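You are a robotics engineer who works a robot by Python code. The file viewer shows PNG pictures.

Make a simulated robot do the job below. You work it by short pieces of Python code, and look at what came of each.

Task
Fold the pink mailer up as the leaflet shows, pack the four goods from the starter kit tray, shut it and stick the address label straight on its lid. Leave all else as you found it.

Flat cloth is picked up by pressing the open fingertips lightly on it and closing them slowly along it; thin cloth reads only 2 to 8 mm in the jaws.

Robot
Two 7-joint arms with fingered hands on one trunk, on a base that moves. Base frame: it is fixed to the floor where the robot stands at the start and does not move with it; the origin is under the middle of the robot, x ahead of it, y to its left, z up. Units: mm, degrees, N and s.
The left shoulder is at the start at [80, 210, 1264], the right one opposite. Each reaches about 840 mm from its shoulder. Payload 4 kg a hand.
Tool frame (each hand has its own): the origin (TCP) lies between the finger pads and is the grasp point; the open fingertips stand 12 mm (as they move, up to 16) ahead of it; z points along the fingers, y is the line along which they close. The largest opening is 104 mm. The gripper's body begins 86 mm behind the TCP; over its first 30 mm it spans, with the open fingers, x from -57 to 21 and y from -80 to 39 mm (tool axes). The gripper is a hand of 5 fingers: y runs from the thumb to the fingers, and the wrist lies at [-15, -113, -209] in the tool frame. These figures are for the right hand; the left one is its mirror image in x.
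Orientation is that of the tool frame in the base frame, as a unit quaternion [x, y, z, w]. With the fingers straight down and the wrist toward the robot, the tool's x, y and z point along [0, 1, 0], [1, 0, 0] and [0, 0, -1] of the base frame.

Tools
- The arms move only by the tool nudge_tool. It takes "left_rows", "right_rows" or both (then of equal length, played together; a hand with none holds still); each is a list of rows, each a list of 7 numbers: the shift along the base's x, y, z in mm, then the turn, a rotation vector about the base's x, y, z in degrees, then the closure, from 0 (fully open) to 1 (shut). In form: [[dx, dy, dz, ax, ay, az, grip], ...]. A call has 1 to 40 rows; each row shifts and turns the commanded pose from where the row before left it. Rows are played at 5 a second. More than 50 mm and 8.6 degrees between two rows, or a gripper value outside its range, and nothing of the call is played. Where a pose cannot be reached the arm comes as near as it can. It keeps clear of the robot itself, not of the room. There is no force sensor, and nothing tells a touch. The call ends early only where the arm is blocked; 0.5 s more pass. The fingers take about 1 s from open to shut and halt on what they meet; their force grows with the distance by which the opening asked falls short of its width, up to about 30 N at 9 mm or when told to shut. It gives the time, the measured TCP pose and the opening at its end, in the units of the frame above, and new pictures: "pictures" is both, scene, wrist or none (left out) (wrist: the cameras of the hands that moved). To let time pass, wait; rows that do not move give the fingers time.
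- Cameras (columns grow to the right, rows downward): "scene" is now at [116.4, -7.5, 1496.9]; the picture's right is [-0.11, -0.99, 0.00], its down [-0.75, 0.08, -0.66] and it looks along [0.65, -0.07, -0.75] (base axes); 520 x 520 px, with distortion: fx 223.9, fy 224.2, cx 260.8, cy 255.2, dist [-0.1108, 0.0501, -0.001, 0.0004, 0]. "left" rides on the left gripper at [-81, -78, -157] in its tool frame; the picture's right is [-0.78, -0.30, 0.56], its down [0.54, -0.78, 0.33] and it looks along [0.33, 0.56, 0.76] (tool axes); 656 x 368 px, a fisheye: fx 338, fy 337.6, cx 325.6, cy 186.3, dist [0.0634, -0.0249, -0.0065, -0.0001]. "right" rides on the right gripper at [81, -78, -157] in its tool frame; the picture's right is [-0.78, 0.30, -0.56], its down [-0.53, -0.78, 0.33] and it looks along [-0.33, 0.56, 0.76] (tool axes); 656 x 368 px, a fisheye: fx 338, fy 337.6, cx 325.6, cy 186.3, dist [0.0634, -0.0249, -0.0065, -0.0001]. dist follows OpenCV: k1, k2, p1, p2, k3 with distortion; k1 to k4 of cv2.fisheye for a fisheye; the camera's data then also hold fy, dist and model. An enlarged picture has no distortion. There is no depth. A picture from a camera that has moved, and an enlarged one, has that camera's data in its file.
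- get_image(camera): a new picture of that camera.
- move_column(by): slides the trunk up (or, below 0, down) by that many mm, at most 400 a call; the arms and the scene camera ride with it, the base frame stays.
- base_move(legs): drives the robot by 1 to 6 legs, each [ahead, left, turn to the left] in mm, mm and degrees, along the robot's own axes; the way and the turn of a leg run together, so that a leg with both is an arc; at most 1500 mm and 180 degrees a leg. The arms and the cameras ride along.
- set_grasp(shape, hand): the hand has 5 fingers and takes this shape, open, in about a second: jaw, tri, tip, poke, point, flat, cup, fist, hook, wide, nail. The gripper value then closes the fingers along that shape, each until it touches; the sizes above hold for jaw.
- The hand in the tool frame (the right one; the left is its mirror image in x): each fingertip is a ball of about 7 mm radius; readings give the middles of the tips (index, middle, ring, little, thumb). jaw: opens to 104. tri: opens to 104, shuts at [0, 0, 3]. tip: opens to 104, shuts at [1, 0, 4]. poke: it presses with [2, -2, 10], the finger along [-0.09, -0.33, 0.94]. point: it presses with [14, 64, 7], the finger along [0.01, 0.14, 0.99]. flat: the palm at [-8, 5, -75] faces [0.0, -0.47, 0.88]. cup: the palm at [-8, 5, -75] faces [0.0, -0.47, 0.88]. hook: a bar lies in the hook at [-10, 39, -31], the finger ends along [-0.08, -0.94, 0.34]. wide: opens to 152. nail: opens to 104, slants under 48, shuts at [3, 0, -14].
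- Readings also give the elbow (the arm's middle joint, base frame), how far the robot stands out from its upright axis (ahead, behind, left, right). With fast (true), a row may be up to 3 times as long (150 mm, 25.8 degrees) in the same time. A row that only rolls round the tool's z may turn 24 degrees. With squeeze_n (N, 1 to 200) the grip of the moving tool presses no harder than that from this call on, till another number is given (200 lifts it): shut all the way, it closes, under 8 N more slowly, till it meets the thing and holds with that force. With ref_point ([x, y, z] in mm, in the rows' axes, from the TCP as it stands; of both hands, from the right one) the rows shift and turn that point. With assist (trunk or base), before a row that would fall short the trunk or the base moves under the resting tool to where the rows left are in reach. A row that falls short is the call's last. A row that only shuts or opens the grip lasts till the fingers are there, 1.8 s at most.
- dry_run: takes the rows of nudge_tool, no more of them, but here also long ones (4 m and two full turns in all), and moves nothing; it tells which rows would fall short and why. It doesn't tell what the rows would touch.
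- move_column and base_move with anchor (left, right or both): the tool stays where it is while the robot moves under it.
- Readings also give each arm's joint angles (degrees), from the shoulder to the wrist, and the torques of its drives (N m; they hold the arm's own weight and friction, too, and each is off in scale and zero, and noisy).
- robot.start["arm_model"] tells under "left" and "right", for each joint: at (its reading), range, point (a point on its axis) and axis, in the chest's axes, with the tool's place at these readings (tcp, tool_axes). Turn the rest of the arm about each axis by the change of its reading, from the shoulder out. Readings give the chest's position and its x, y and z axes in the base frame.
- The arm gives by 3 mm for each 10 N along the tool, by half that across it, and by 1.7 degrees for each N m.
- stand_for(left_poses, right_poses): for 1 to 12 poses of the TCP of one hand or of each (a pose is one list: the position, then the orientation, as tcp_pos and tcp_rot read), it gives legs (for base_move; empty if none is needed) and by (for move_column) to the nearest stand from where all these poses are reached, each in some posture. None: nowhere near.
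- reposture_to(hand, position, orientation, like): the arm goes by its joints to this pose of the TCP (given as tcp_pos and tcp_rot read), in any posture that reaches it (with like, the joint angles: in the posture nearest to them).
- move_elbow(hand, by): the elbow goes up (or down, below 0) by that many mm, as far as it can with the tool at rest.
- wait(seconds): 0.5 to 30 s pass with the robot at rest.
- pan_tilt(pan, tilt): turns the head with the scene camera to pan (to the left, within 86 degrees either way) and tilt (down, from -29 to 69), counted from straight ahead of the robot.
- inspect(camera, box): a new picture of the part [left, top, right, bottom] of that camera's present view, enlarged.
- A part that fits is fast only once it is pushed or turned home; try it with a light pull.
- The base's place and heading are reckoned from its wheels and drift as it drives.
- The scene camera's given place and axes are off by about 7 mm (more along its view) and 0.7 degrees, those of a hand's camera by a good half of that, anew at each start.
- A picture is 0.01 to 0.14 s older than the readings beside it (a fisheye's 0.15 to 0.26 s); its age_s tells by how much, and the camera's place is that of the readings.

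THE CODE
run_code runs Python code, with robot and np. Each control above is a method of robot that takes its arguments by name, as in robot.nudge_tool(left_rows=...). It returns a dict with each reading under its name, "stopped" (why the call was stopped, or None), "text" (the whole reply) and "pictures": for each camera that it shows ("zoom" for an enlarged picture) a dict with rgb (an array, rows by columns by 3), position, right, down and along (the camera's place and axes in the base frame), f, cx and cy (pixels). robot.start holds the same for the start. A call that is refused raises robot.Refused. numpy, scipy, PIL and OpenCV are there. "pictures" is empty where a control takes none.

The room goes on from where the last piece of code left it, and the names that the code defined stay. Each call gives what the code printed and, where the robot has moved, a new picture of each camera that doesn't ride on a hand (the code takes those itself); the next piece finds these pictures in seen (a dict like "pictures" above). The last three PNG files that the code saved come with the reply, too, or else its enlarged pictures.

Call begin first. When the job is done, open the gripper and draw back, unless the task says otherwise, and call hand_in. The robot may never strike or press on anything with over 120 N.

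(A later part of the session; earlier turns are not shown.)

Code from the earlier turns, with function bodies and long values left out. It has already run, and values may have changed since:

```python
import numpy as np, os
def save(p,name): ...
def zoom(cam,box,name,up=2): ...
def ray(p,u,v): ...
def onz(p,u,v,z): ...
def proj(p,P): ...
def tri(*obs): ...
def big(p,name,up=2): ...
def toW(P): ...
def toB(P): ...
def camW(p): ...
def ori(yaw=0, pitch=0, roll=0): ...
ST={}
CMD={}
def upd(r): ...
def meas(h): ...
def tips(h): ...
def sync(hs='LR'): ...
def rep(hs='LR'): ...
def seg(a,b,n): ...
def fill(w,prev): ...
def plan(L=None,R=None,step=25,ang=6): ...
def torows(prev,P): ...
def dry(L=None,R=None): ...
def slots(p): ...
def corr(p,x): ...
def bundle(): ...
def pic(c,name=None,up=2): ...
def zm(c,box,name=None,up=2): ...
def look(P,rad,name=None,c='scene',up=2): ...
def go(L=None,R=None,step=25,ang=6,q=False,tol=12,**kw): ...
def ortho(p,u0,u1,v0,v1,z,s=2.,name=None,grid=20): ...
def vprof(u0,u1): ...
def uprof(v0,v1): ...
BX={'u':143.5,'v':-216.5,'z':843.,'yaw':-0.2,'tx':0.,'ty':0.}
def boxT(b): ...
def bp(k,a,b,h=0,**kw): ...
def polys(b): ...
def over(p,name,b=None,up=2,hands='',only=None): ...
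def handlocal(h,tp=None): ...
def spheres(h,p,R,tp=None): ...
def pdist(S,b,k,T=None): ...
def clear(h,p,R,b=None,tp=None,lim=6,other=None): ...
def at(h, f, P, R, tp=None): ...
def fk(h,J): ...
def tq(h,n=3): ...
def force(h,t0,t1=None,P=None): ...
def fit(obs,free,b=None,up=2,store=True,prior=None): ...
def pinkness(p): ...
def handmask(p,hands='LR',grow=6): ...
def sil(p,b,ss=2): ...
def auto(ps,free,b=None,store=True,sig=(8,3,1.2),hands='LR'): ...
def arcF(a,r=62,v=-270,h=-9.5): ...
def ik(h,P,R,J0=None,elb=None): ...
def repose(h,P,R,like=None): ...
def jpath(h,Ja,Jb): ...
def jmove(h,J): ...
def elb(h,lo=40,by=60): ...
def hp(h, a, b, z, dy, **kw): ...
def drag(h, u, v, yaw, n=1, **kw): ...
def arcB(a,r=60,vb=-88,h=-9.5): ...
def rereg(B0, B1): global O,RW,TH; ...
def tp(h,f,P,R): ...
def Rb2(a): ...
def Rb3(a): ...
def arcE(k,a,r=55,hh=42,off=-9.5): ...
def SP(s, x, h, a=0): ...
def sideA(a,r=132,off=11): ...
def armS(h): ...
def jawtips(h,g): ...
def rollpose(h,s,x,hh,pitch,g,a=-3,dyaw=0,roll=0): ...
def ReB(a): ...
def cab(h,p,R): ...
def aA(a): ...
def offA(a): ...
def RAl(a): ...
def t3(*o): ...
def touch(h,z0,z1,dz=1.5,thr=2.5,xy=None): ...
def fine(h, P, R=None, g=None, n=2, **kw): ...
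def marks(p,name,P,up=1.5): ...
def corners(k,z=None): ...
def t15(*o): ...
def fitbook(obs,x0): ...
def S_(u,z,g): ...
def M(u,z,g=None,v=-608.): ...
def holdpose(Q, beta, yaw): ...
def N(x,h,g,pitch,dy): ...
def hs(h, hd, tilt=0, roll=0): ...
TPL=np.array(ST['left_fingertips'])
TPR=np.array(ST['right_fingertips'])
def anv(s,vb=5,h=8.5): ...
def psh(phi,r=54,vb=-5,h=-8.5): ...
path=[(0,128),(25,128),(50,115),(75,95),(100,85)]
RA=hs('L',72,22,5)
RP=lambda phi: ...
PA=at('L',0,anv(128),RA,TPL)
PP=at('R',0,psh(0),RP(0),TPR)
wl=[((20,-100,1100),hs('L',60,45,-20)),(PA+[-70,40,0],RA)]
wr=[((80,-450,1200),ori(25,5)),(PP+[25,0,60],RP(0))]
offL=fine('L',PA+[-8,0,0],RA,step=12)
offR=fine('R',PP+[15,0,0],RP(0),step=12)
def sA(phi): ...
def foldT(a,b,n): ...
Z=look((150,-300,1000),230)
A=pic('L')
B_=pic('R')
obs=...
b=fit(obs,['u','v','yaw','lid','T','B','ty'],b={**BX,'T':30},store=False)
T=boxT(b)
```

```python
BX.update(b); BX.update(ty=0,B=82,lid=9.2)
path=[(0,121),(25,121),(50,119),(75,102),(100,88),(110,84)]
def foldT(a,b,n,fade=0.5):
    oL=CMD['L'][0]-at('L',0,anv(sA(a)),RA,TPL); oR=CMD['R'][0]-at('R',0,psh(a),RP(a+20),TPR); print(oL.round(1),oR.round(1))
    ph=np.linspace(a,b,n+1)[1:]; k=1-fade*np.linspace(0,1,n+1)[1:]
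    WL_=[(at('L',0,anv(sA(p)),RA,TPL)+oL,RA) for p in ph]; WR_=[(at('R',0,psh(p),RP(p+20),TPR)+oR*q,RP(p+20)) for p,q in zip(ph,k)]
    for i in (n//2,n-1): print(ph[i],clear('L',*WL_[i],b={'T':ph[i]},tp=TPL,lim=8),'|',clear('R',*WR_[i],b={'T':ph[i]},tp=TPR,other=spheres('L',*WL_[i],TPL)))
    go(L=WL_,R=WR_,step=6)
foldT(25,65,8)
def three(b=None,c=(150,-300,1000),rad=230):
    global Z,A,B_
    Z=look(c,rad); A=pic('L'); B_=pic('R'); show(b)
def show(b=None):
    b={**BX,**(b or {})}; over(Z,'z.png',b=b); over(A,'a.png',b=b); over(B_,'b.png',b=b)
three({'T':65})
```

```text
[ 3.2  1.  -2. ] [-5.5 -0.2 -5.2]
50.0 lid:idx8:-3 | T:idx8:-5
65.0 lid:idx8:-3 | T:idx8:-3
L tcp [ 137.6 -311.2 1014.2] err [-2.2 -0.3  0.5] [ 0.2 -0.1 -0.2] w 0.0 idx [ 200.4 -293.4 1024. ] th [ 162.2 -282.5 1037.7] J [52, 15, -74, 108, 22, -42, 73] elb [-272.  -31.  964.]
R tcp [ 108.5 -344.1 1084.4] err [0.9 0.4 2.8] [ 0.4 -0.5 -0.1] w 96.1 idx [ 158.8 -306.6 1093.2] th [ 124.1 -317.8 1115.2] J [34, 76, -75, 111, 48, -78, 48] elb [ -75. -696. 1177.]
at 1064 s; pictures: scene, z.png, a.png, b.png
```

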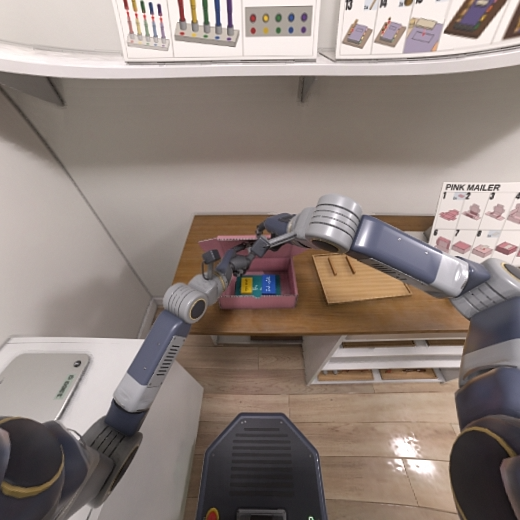

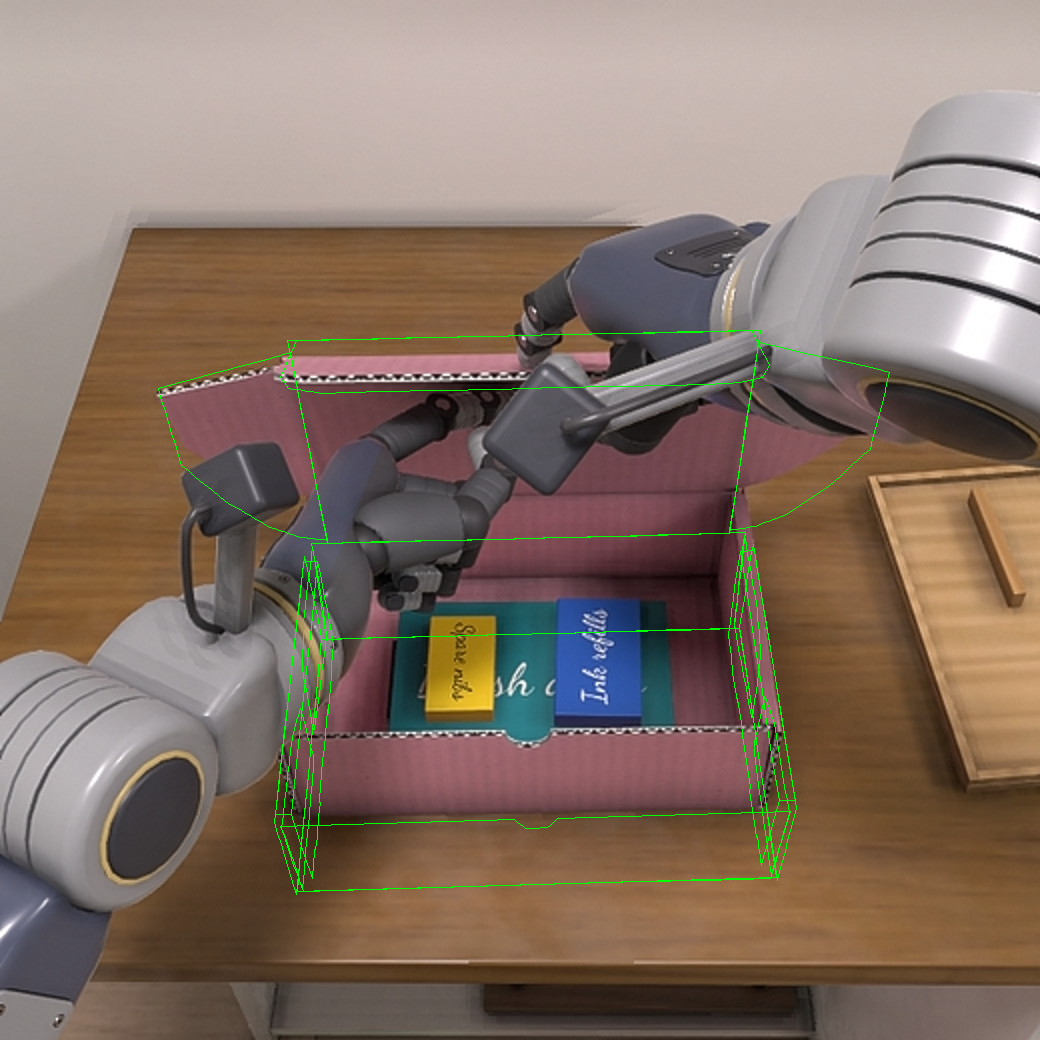

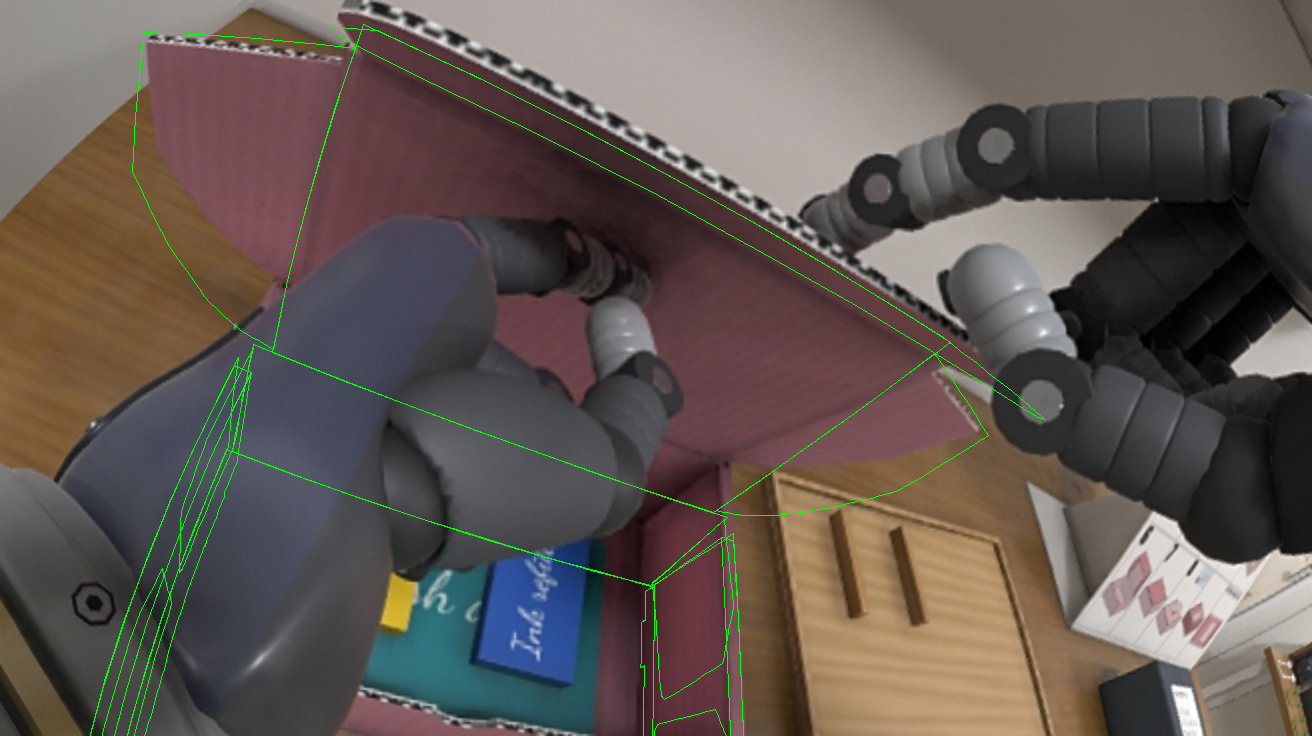

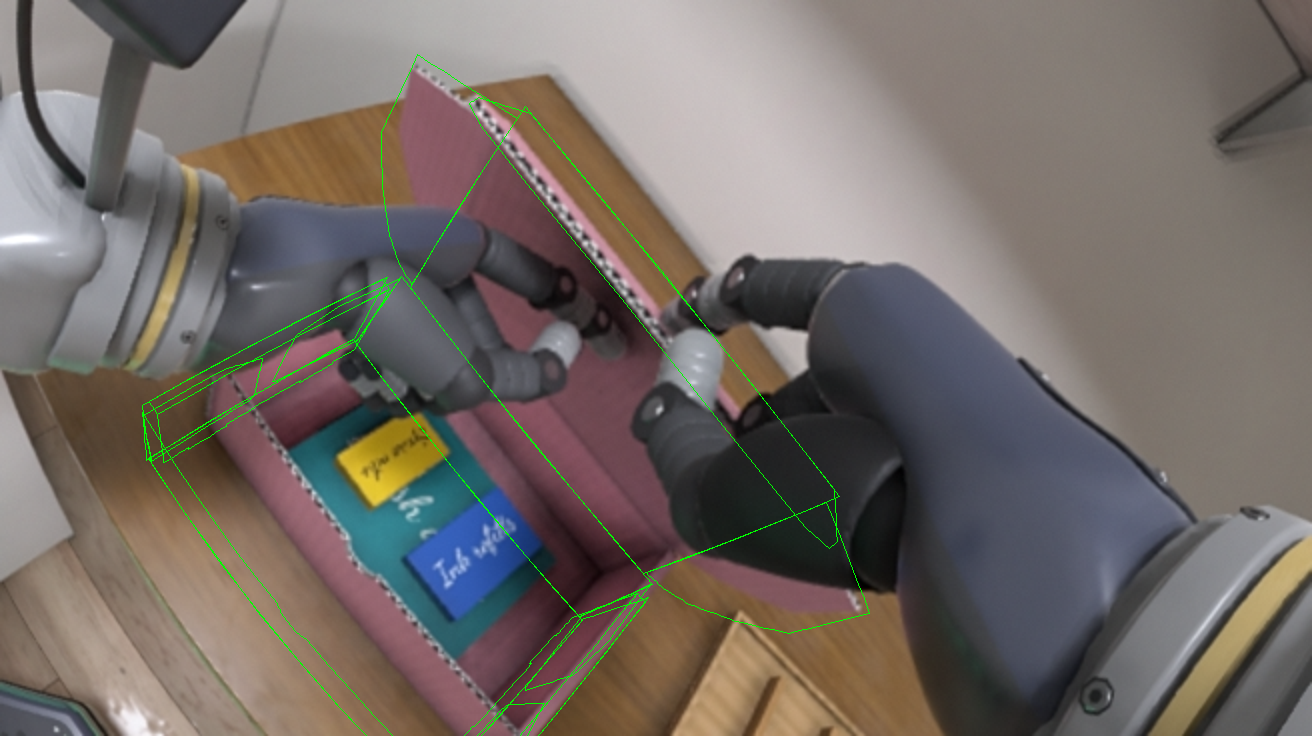

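```python
obs=[(Z,'WL',267,170.5,161,396),(Z,'F',-148.5,115,288,739),(Z,'F',-148.5,-115,779,729),(Z,'T',363.5,83,308,381),(Z,'F',-75.5,115,300,818),(Z,'F',-75.5,-115,763,808),(Z,'B',148.5,-115,735,491),(Z,'lid',295.5,106.5,288,358),
(A,'WL',267,170.5,147,42),(A,'WR',267,-170.5,977,430),(A,'B',148.5,-115,725,462),(A,'B',148.5,115,278,284),(A,'T',363.5,83,385,20),
(B_,'WL',267,170.5,415,66),(B_,'WR',267,-170.5,858,610),(B_,'F',-148.5,115,228,373),(B_,'T',363.5,83,485,112)]
b=fit(obs,['u','v','yaw','lid','T','B','ty'],b={**BX,'T':35,'u':165,'lid':28},store=False)
show(b); T=boxT(b)
for h,k in (('L','lid'),('R','T')): print(h,((tips(h)[0]-T[k][:3,3])@T[k][:3,:3]).round(1))
```

```text
{'u': 165.6, 'v': -296.7, 'yaw': 1.2, 'lid': 18.5, 'T': 38.0, 'B': 88.6, 'ty': 0.6} res 9.6
L [263.3   1.2  11.6]
R [352.7  -8.5  -4.7]
at 1064 s; pictures: z.png, a.png, b.png
```

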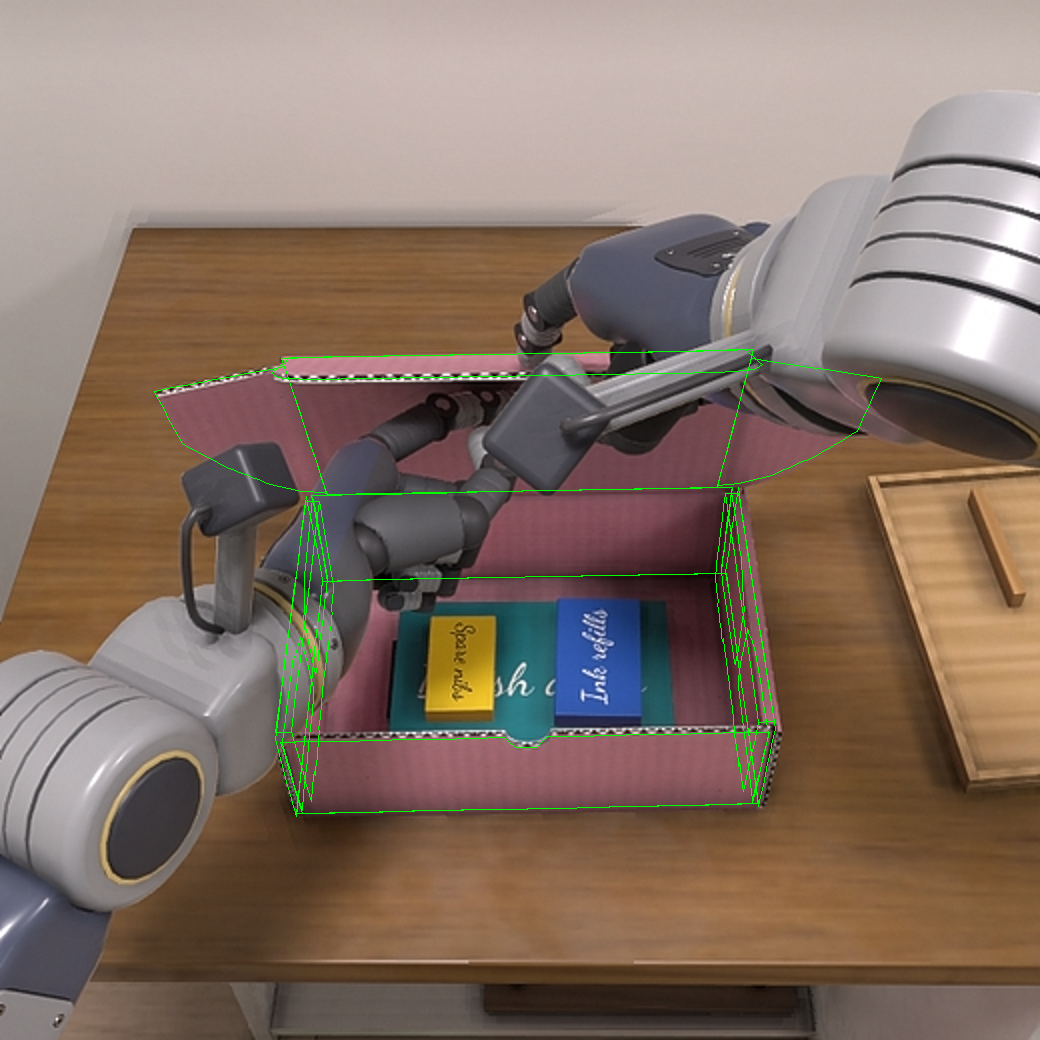

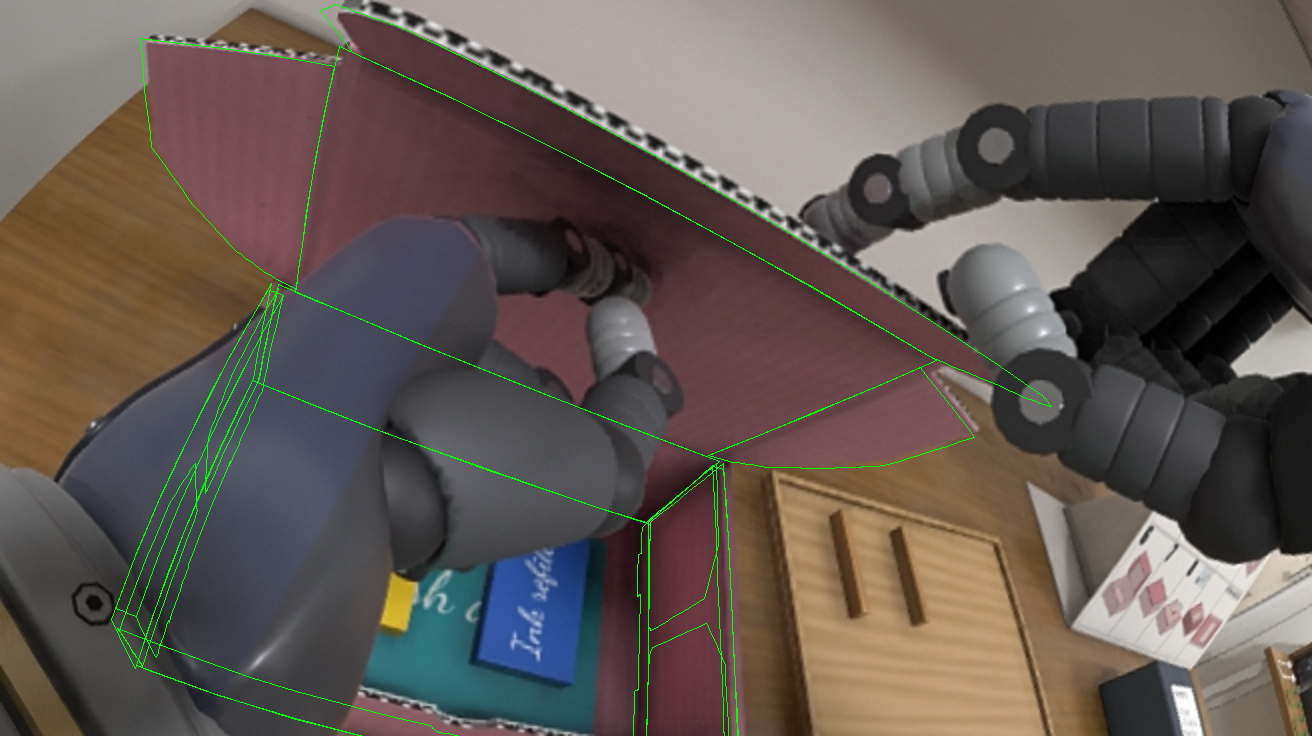

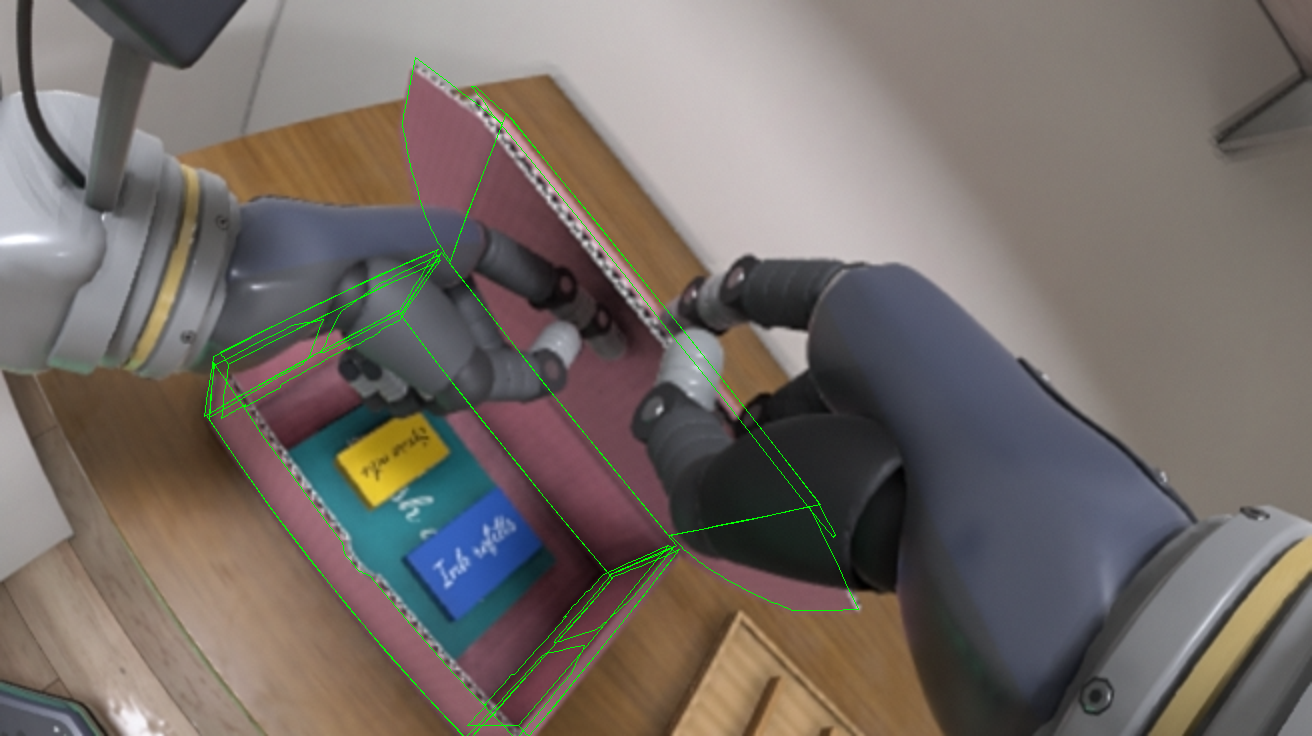

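```python
BX.update(b); BX.update(ty=0,lid=18)
for hd,t,ro in [(72,22,5),(72,10,-10),(72,0,0),(72,0,-15),(72,0,-30),(72,-8,-15),(60,0,-15)]:
    R=hs('L',hd,t,ro)
    for s in (118,105,92):
        P=at('L',0,anv(s),R,TPL); S=spheres('L',P,R,TPL)
        ok=[phi for phi in range(40,125,5) if pdist(S,{**BX,'T':phi},'T').min()>3]
        mx=max([p for i,p in enumerate(ok) if p==40+5*i],default=0)
        print(hd,t,ro,s,'max',mx,clear('L',P,R,tp=TPL,lim=8),ik('L',P,R,J0=np.array(ST['left_joint angles'],float))[0].round())
```

```text
72 22 5 118 max 60 lid:idx8:1 [  53.   54. -104.  108.    0.  -33.  137.]
72 22 5 105 max 70 lid:idx8:1 [  53.   54. -105.  105.   -3.  -31.  140.]
72 22 5 92 max 80 lid:idx8:0 [  52.   54. -107.  103.   -6.  -30.  143.]
72 10 -10 118 max 80 lid:idx8:1 [  67.   30. -103.   95.  -52.   -1.  157.]
72 10 -10 105 max 95 lid:idx8:0 [  67.   27. -102.   93.  149.   -2.  -46.]
72 10 -10 92 max 105 lid:idx8:0 [  67.   25. -100.   90.  149.   -4.  -48.]
72 0 0 118 max 85 lid:idx8:1 [  70.   24. -103.   95.  149.   -1.  -35.]
72 0 0 105 max 95 lid:idx8:1 [  69.   23. -101.   92.  149.   -4.  -37.]
72 0 0 92 max 110 lid:idx8:0 [ 69.  21. -99.  89. 149.  -6. -39.]
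72 0 -15 118 max 100 lid:idx8:1 [ 69.  13. -92.  85. 149. -20. -58.]
72 0 -15 105 max 110 F:palm:-4 lid:idx8:1 eFL:palm:5 SL:palm:7 PL:palm:4 IL:palm:4 [ 65.  12. -88.  82. 149. -23. -59.]
72 0 -15 92 max 120 F:palm:-17 lid:idx8:0 eFL:palm:-3 SL:palm:1 PL:palm:-4 IL:palm:-4 [  45.   52. -122.   78.   81.   45.   53.]
72 0 -30 118 max 105 F:palm:-9 lid:idx8:1 eFL:palm:-7 SL:wrist:-7 PL:palm:-12 IL:palm:-12 [  43.   51. -120.   72.   70.   53.   52.]
72 0 -30 105 max 120 F:wrist:-20 lid:idx8:1 eFL:wrist:-19 SL:wrist:-18 PL:wrist:-15 IL:wrist:-15 [  41.   50. -120.   69.   69.   55.   53.]
72 0 -30 92 max 120 F:wrist:-27 lid:idx8:0 eFL:wrist:-27 SL:wrist:-24 PL:wrist:-21 IL:wrist:-21 table:wrist:-1 [  39.   49. -120.   65.   69.   57.   55.]
72 -8 -15 118 max 100 F:palm:-8 lid:idx8:1 [  43.   51. -122.   78.   81.   53.   57.]
72 -8 -15 105 max 115 F:palm:-19 lid:idx8:1 eFL:wrist:3 SL:wrist:5 PL:wrist:5 IL:wrist:5 [  41.   50. -122.   75.   80.   54.   59.]
72 -8 -15 92 max 120 F:palm:-22 lid:idx8:0 eFL:wrist:-5 SL:wrist:-2 PL:wrist:-2 IL:wrist:-2 [  39.   50. -122.   71.   79.   56.   62.]
60 0 -15 118 max 95 lid:idx8:1 [ 35.  -2. -53.  87. -25.  14. 102.]
60 0 -15 105 max 110 F:palm:1 lid:idx8:1 [ 39.  -1. -57.  84. -19.  16.  97.]
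60 0 -15 92 max 120 F:palm:-11 lid:idx8:0 [ 48.   1. -68.  81. -11.  18.  90.]
at 1064 s; pictures: none, as the robot has not moved
```

```python
tipL=CMD['L'][0]+CMD['L'][1]@TPL[0]; tipR=CMD['R'][0]+CMD['R'][1]@TPR[0]
T=boxT(BX); up=T['lid'][:3,0]; nl=T['lid'][:3,2]
print(tipL,((tipL-T['lid'][:3,3])@T['lid'][:3,:3]).round(1),((tipR-T['T'][:3,3])@T['T'][:3,:3]).round(1))
wl=[]
for t in np.linspace(0,1,6)[1:]:
    R=hs('L',72-6*t,22-19*t,5-15*t); wl.append((at('L',0,tipL+up*3*t-nl*1.5*t,R,TPL),R))
print(clear('L',*wl[-1],tp=TPL,lim=10))
if dry(L=wl):
    go(L=wl,step=8,ang=4); RA=wl[-1][1]
    RP=lambda phi: ori(25,7.75+(phi-38)*0.15)
    oR=CMD['R'][0]-at('R',0,psh(38,55),RP(38),TPR); print(oR)
    ph=np.linspace(38,65,7)[1:]
    go(R=[(at('R',0,psh(p,55-(p-38)*0.1),RP(p),TPR)+oR*(1-0.6*(p-38)/27),RP(p)) for p in ph],step=6)
    three({'T':65})
```

```text
[ 202.4 -293.1 1021.9] [261.6   2.7   8.3] [348.8  -8.5  -1.9]
lid:idx8:-1
DRY: every row is in reach
L tcp [ 146.4 -316.6  997.8] err [-0.9  0.8 -2.3] [0.  0.  0.2] w 0.0 idx [ 200.3 -294.  1023.2] th [ 160.9 -281.6 1021.3] J [72, 18, -105, 92, 46, 7, 51] elb [-291.   -3.  972.]
[-2.4 -3.6 -6.4]
R tcp [ 101.3 -342.4 1061.5] err [ 2.1 -0.1  3.2] [ 0.5 -0.3  0. ] w 0.0 idx [ 151.1 -304.1 1074.6] th [ 114.9 -317.1 1093.9] J [37, 71, -80, 116, 39, -74, 50] elb [ -89. -701. 1152.]
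at 1069 s; pictures: scene, z.png, a.png, b.png
```

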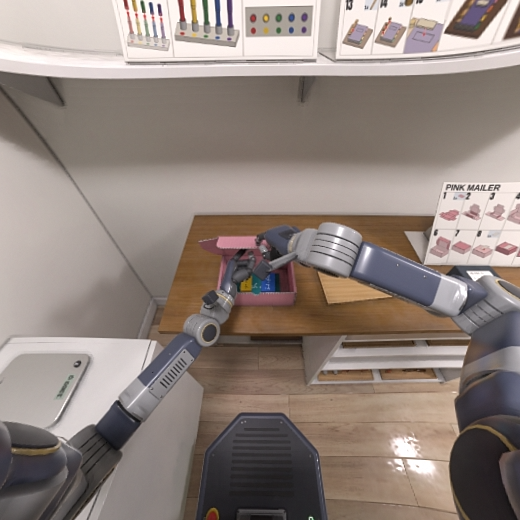

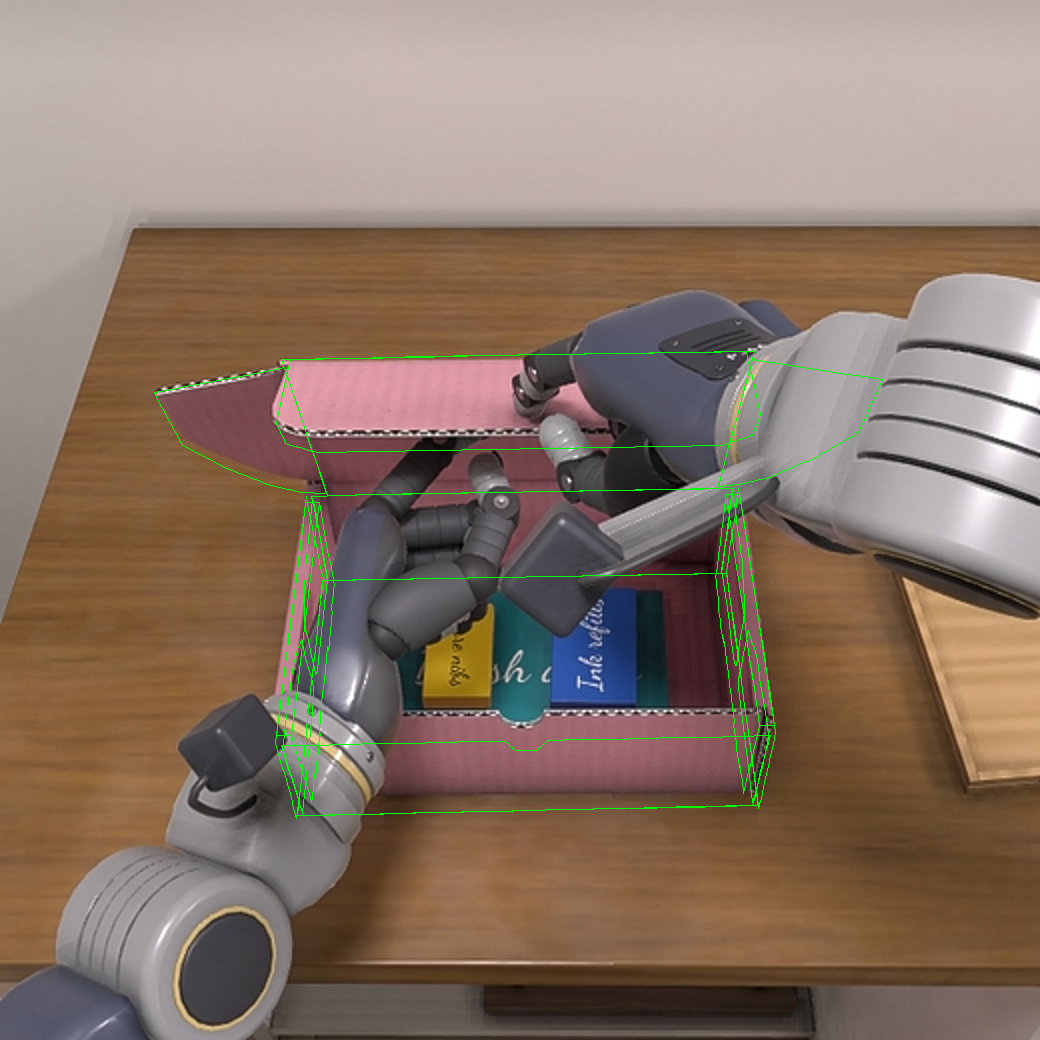

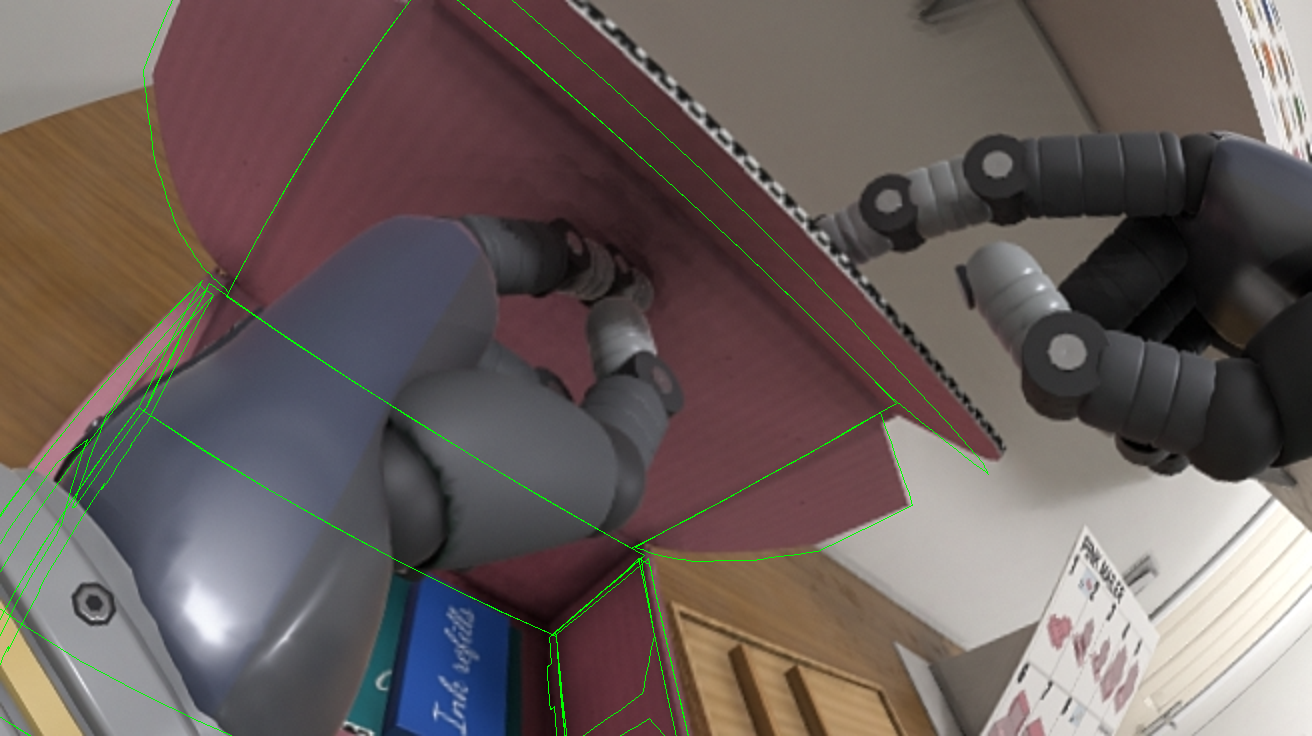

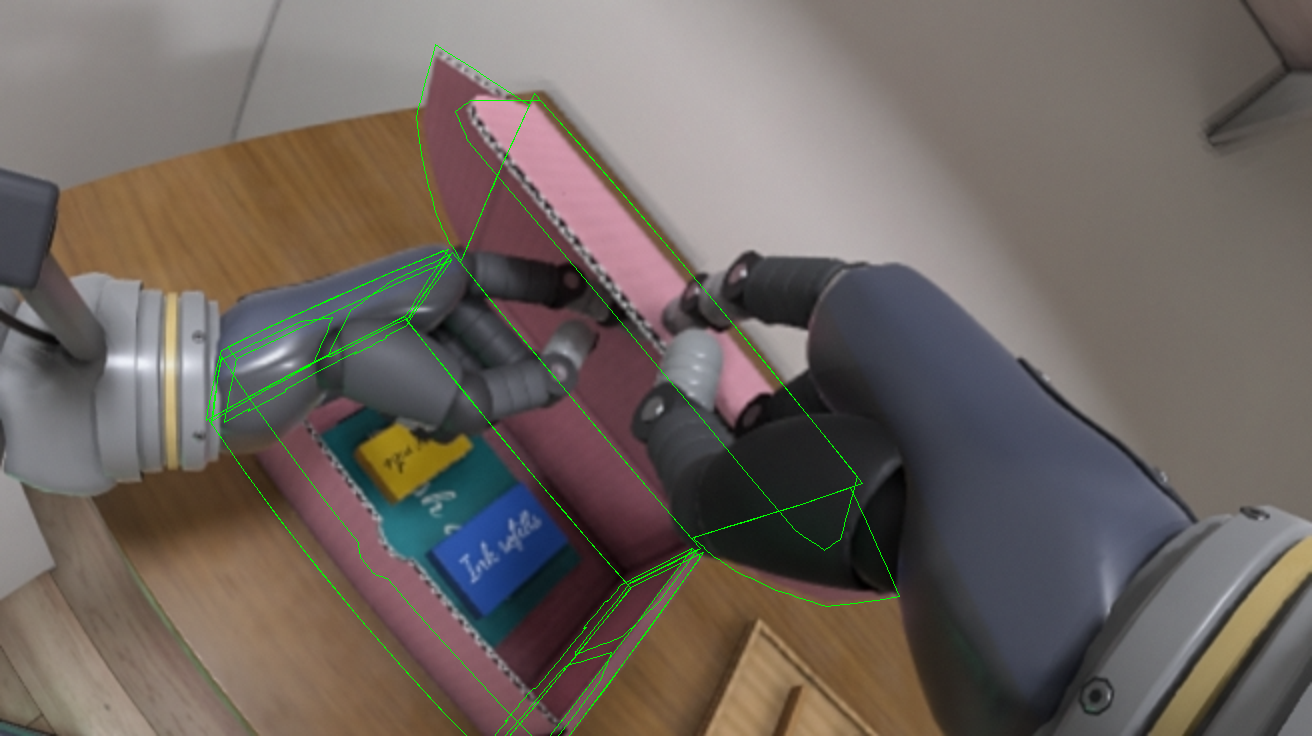

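```python
obs=[(Z,'WL',267,170.5,156,394),(Z,'F',-148.5,-115,772,711),(Z,'F',-139,0,521,724),(Z,'T',363.5,83,308,435),(Z,'F',-75.5,-115,757,791),(Z,'B',148.5,115,308,482),(Z,'lid',295.5,106.5,280,362),
(A,'WR',267,-170.5,909,504),(A,'WL',213,170.5,153,78),(A,'B',148.5,115,218,270),(A,'lid',295.5,-106.5,895,412),(A,'T',357,-97,1002,455),
(B_,'WL',267,170.5,436,54),(B_,'F',-139,0,388,548),(B_,'T',363.5,83,478,122),(B_,'lid',295.5,106.5,528,102)]
b=fit(obs,['u','v','z','yaw','lid','T','B','ty'],b={**BX,'T':55,'u':172,'lid':22},store=False)
show(b); T=boxT(b)
for h,k in (('L','lid'),('R','T')): print(h,((tips(h)[0]-T[k][:3,3])@T[k][:3,:3]).round(1))
```

```text
{'u': 165.0, 'v': -296.0, 'z': 851.1, 'yaw': 0.9, 'lid': 31.3, 'T': 50.6, 'B': 84.8, 'ty': 4.9} res 3.4
L [265.6   1.7  10.7]
R [348.7  -6.8  -3.9]
at 1069 s; pictures: z.png, a.png, b.png
```

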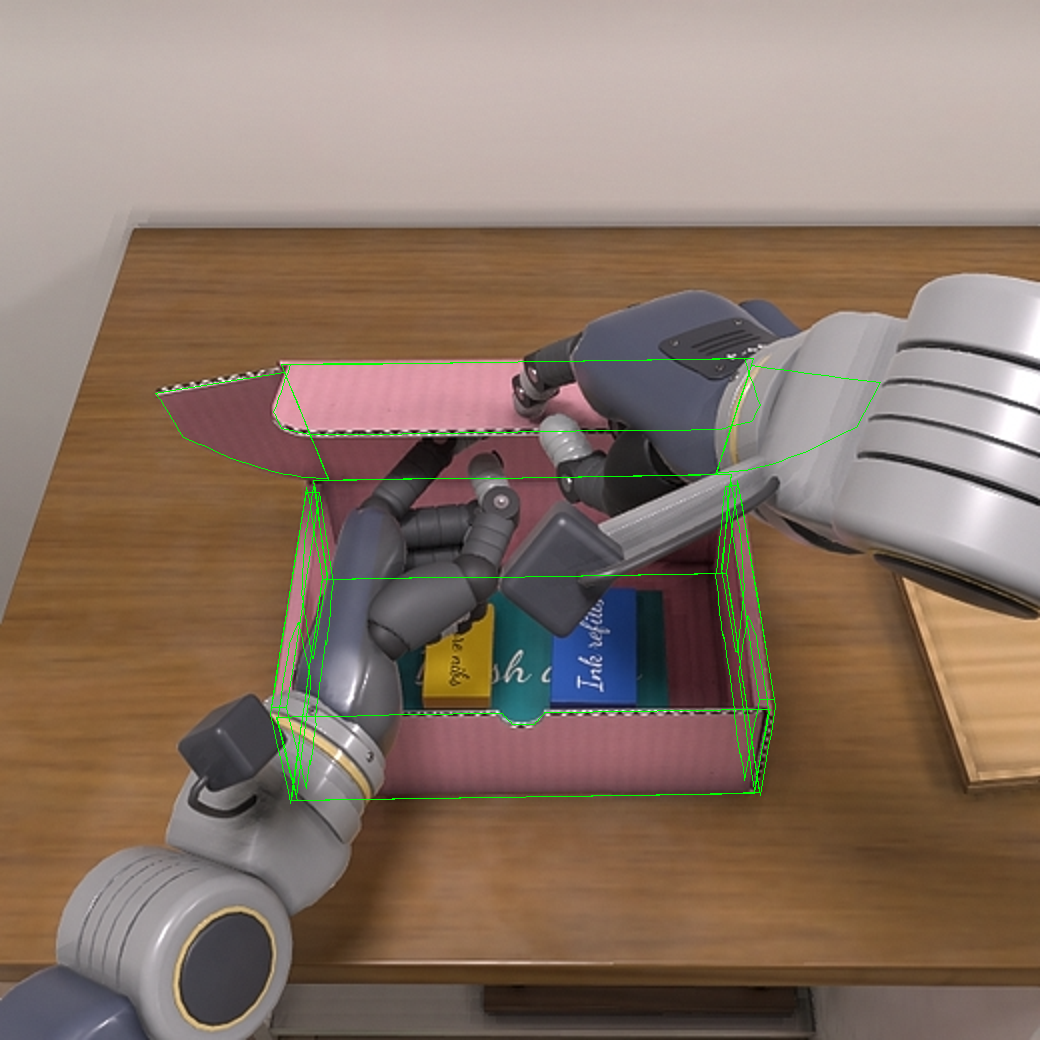

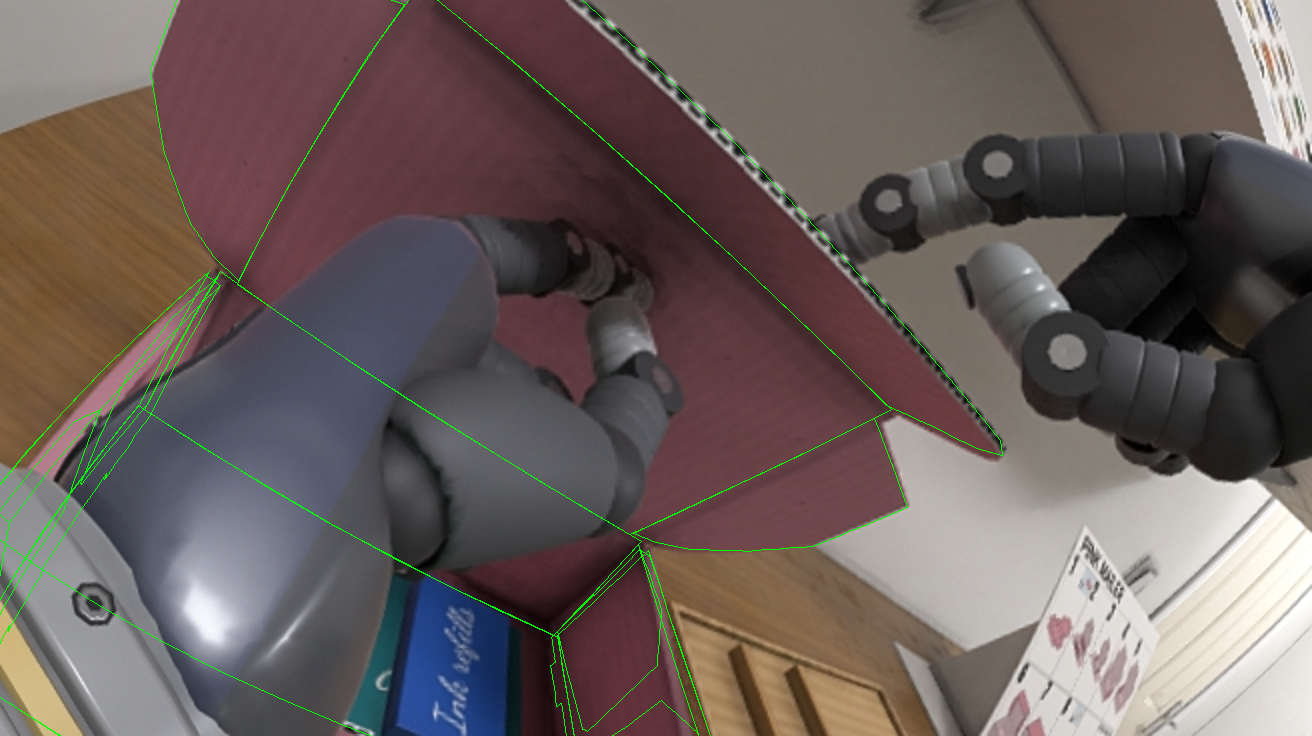

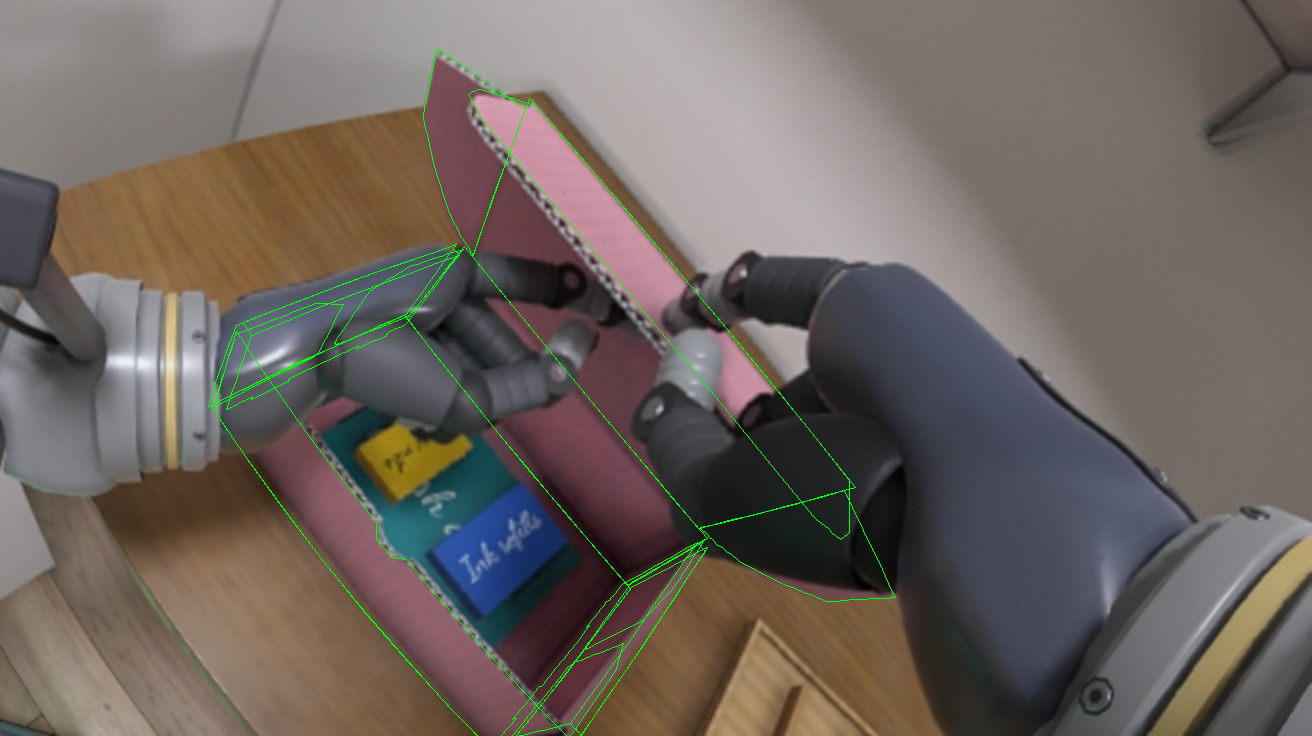

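```python
BX.update(b)
tR=tq('R',3); tL=tq('L',2)
oR=CMD['R'][0]-at('R',0,psh(50.6,53),CMD['R'][1],TPR); R_=CMD['R'][1]; print(oR)
for p in (44,37,30,22,12):
    go(R=(at('R',0,psh(p,53),R_,TPR)+oR,R_),step=5,q=True); t=tq('R',2)
    print(p,'dF R',force('R',t,tR,P=tips('R')[0]).round(1),'L',force('L',tq('L',1),tL,P=tips('L')[0]).round(1),(meas('R')[0]-CMD['R'][0]).round(1))
BX.update(ty=0,z=843,u=160,lid=20,B=86,T=25)
three()
```

```text
[-3.  -2.2 -7.9]
44 dF R [1.3 0.4 0.8] L [ 4.4 -3.6 -1.1] [1.7 0.7 1.2]
37 dF R [ 1.1 -0.6  2.5] L [-4.8  1.  -2.2] [ 0.6 -0.5  0.6]
30 dF R [1.4 0.2 2.9] L [-5.9  1.9 -2.9] [-0.2 -1.  -0.3]
22 dF R [1.  0.1 3.4] L [ 1.4 -2.  -1.5] [ 1.4 -0.   0.9]
12 dF R [1.3 0.  3.2] L [-6.2  1.8 -2.7] [ 0.9  0.  -0.1]
at 1084 s; pictures: scene, z.png, a.png, b.png
```

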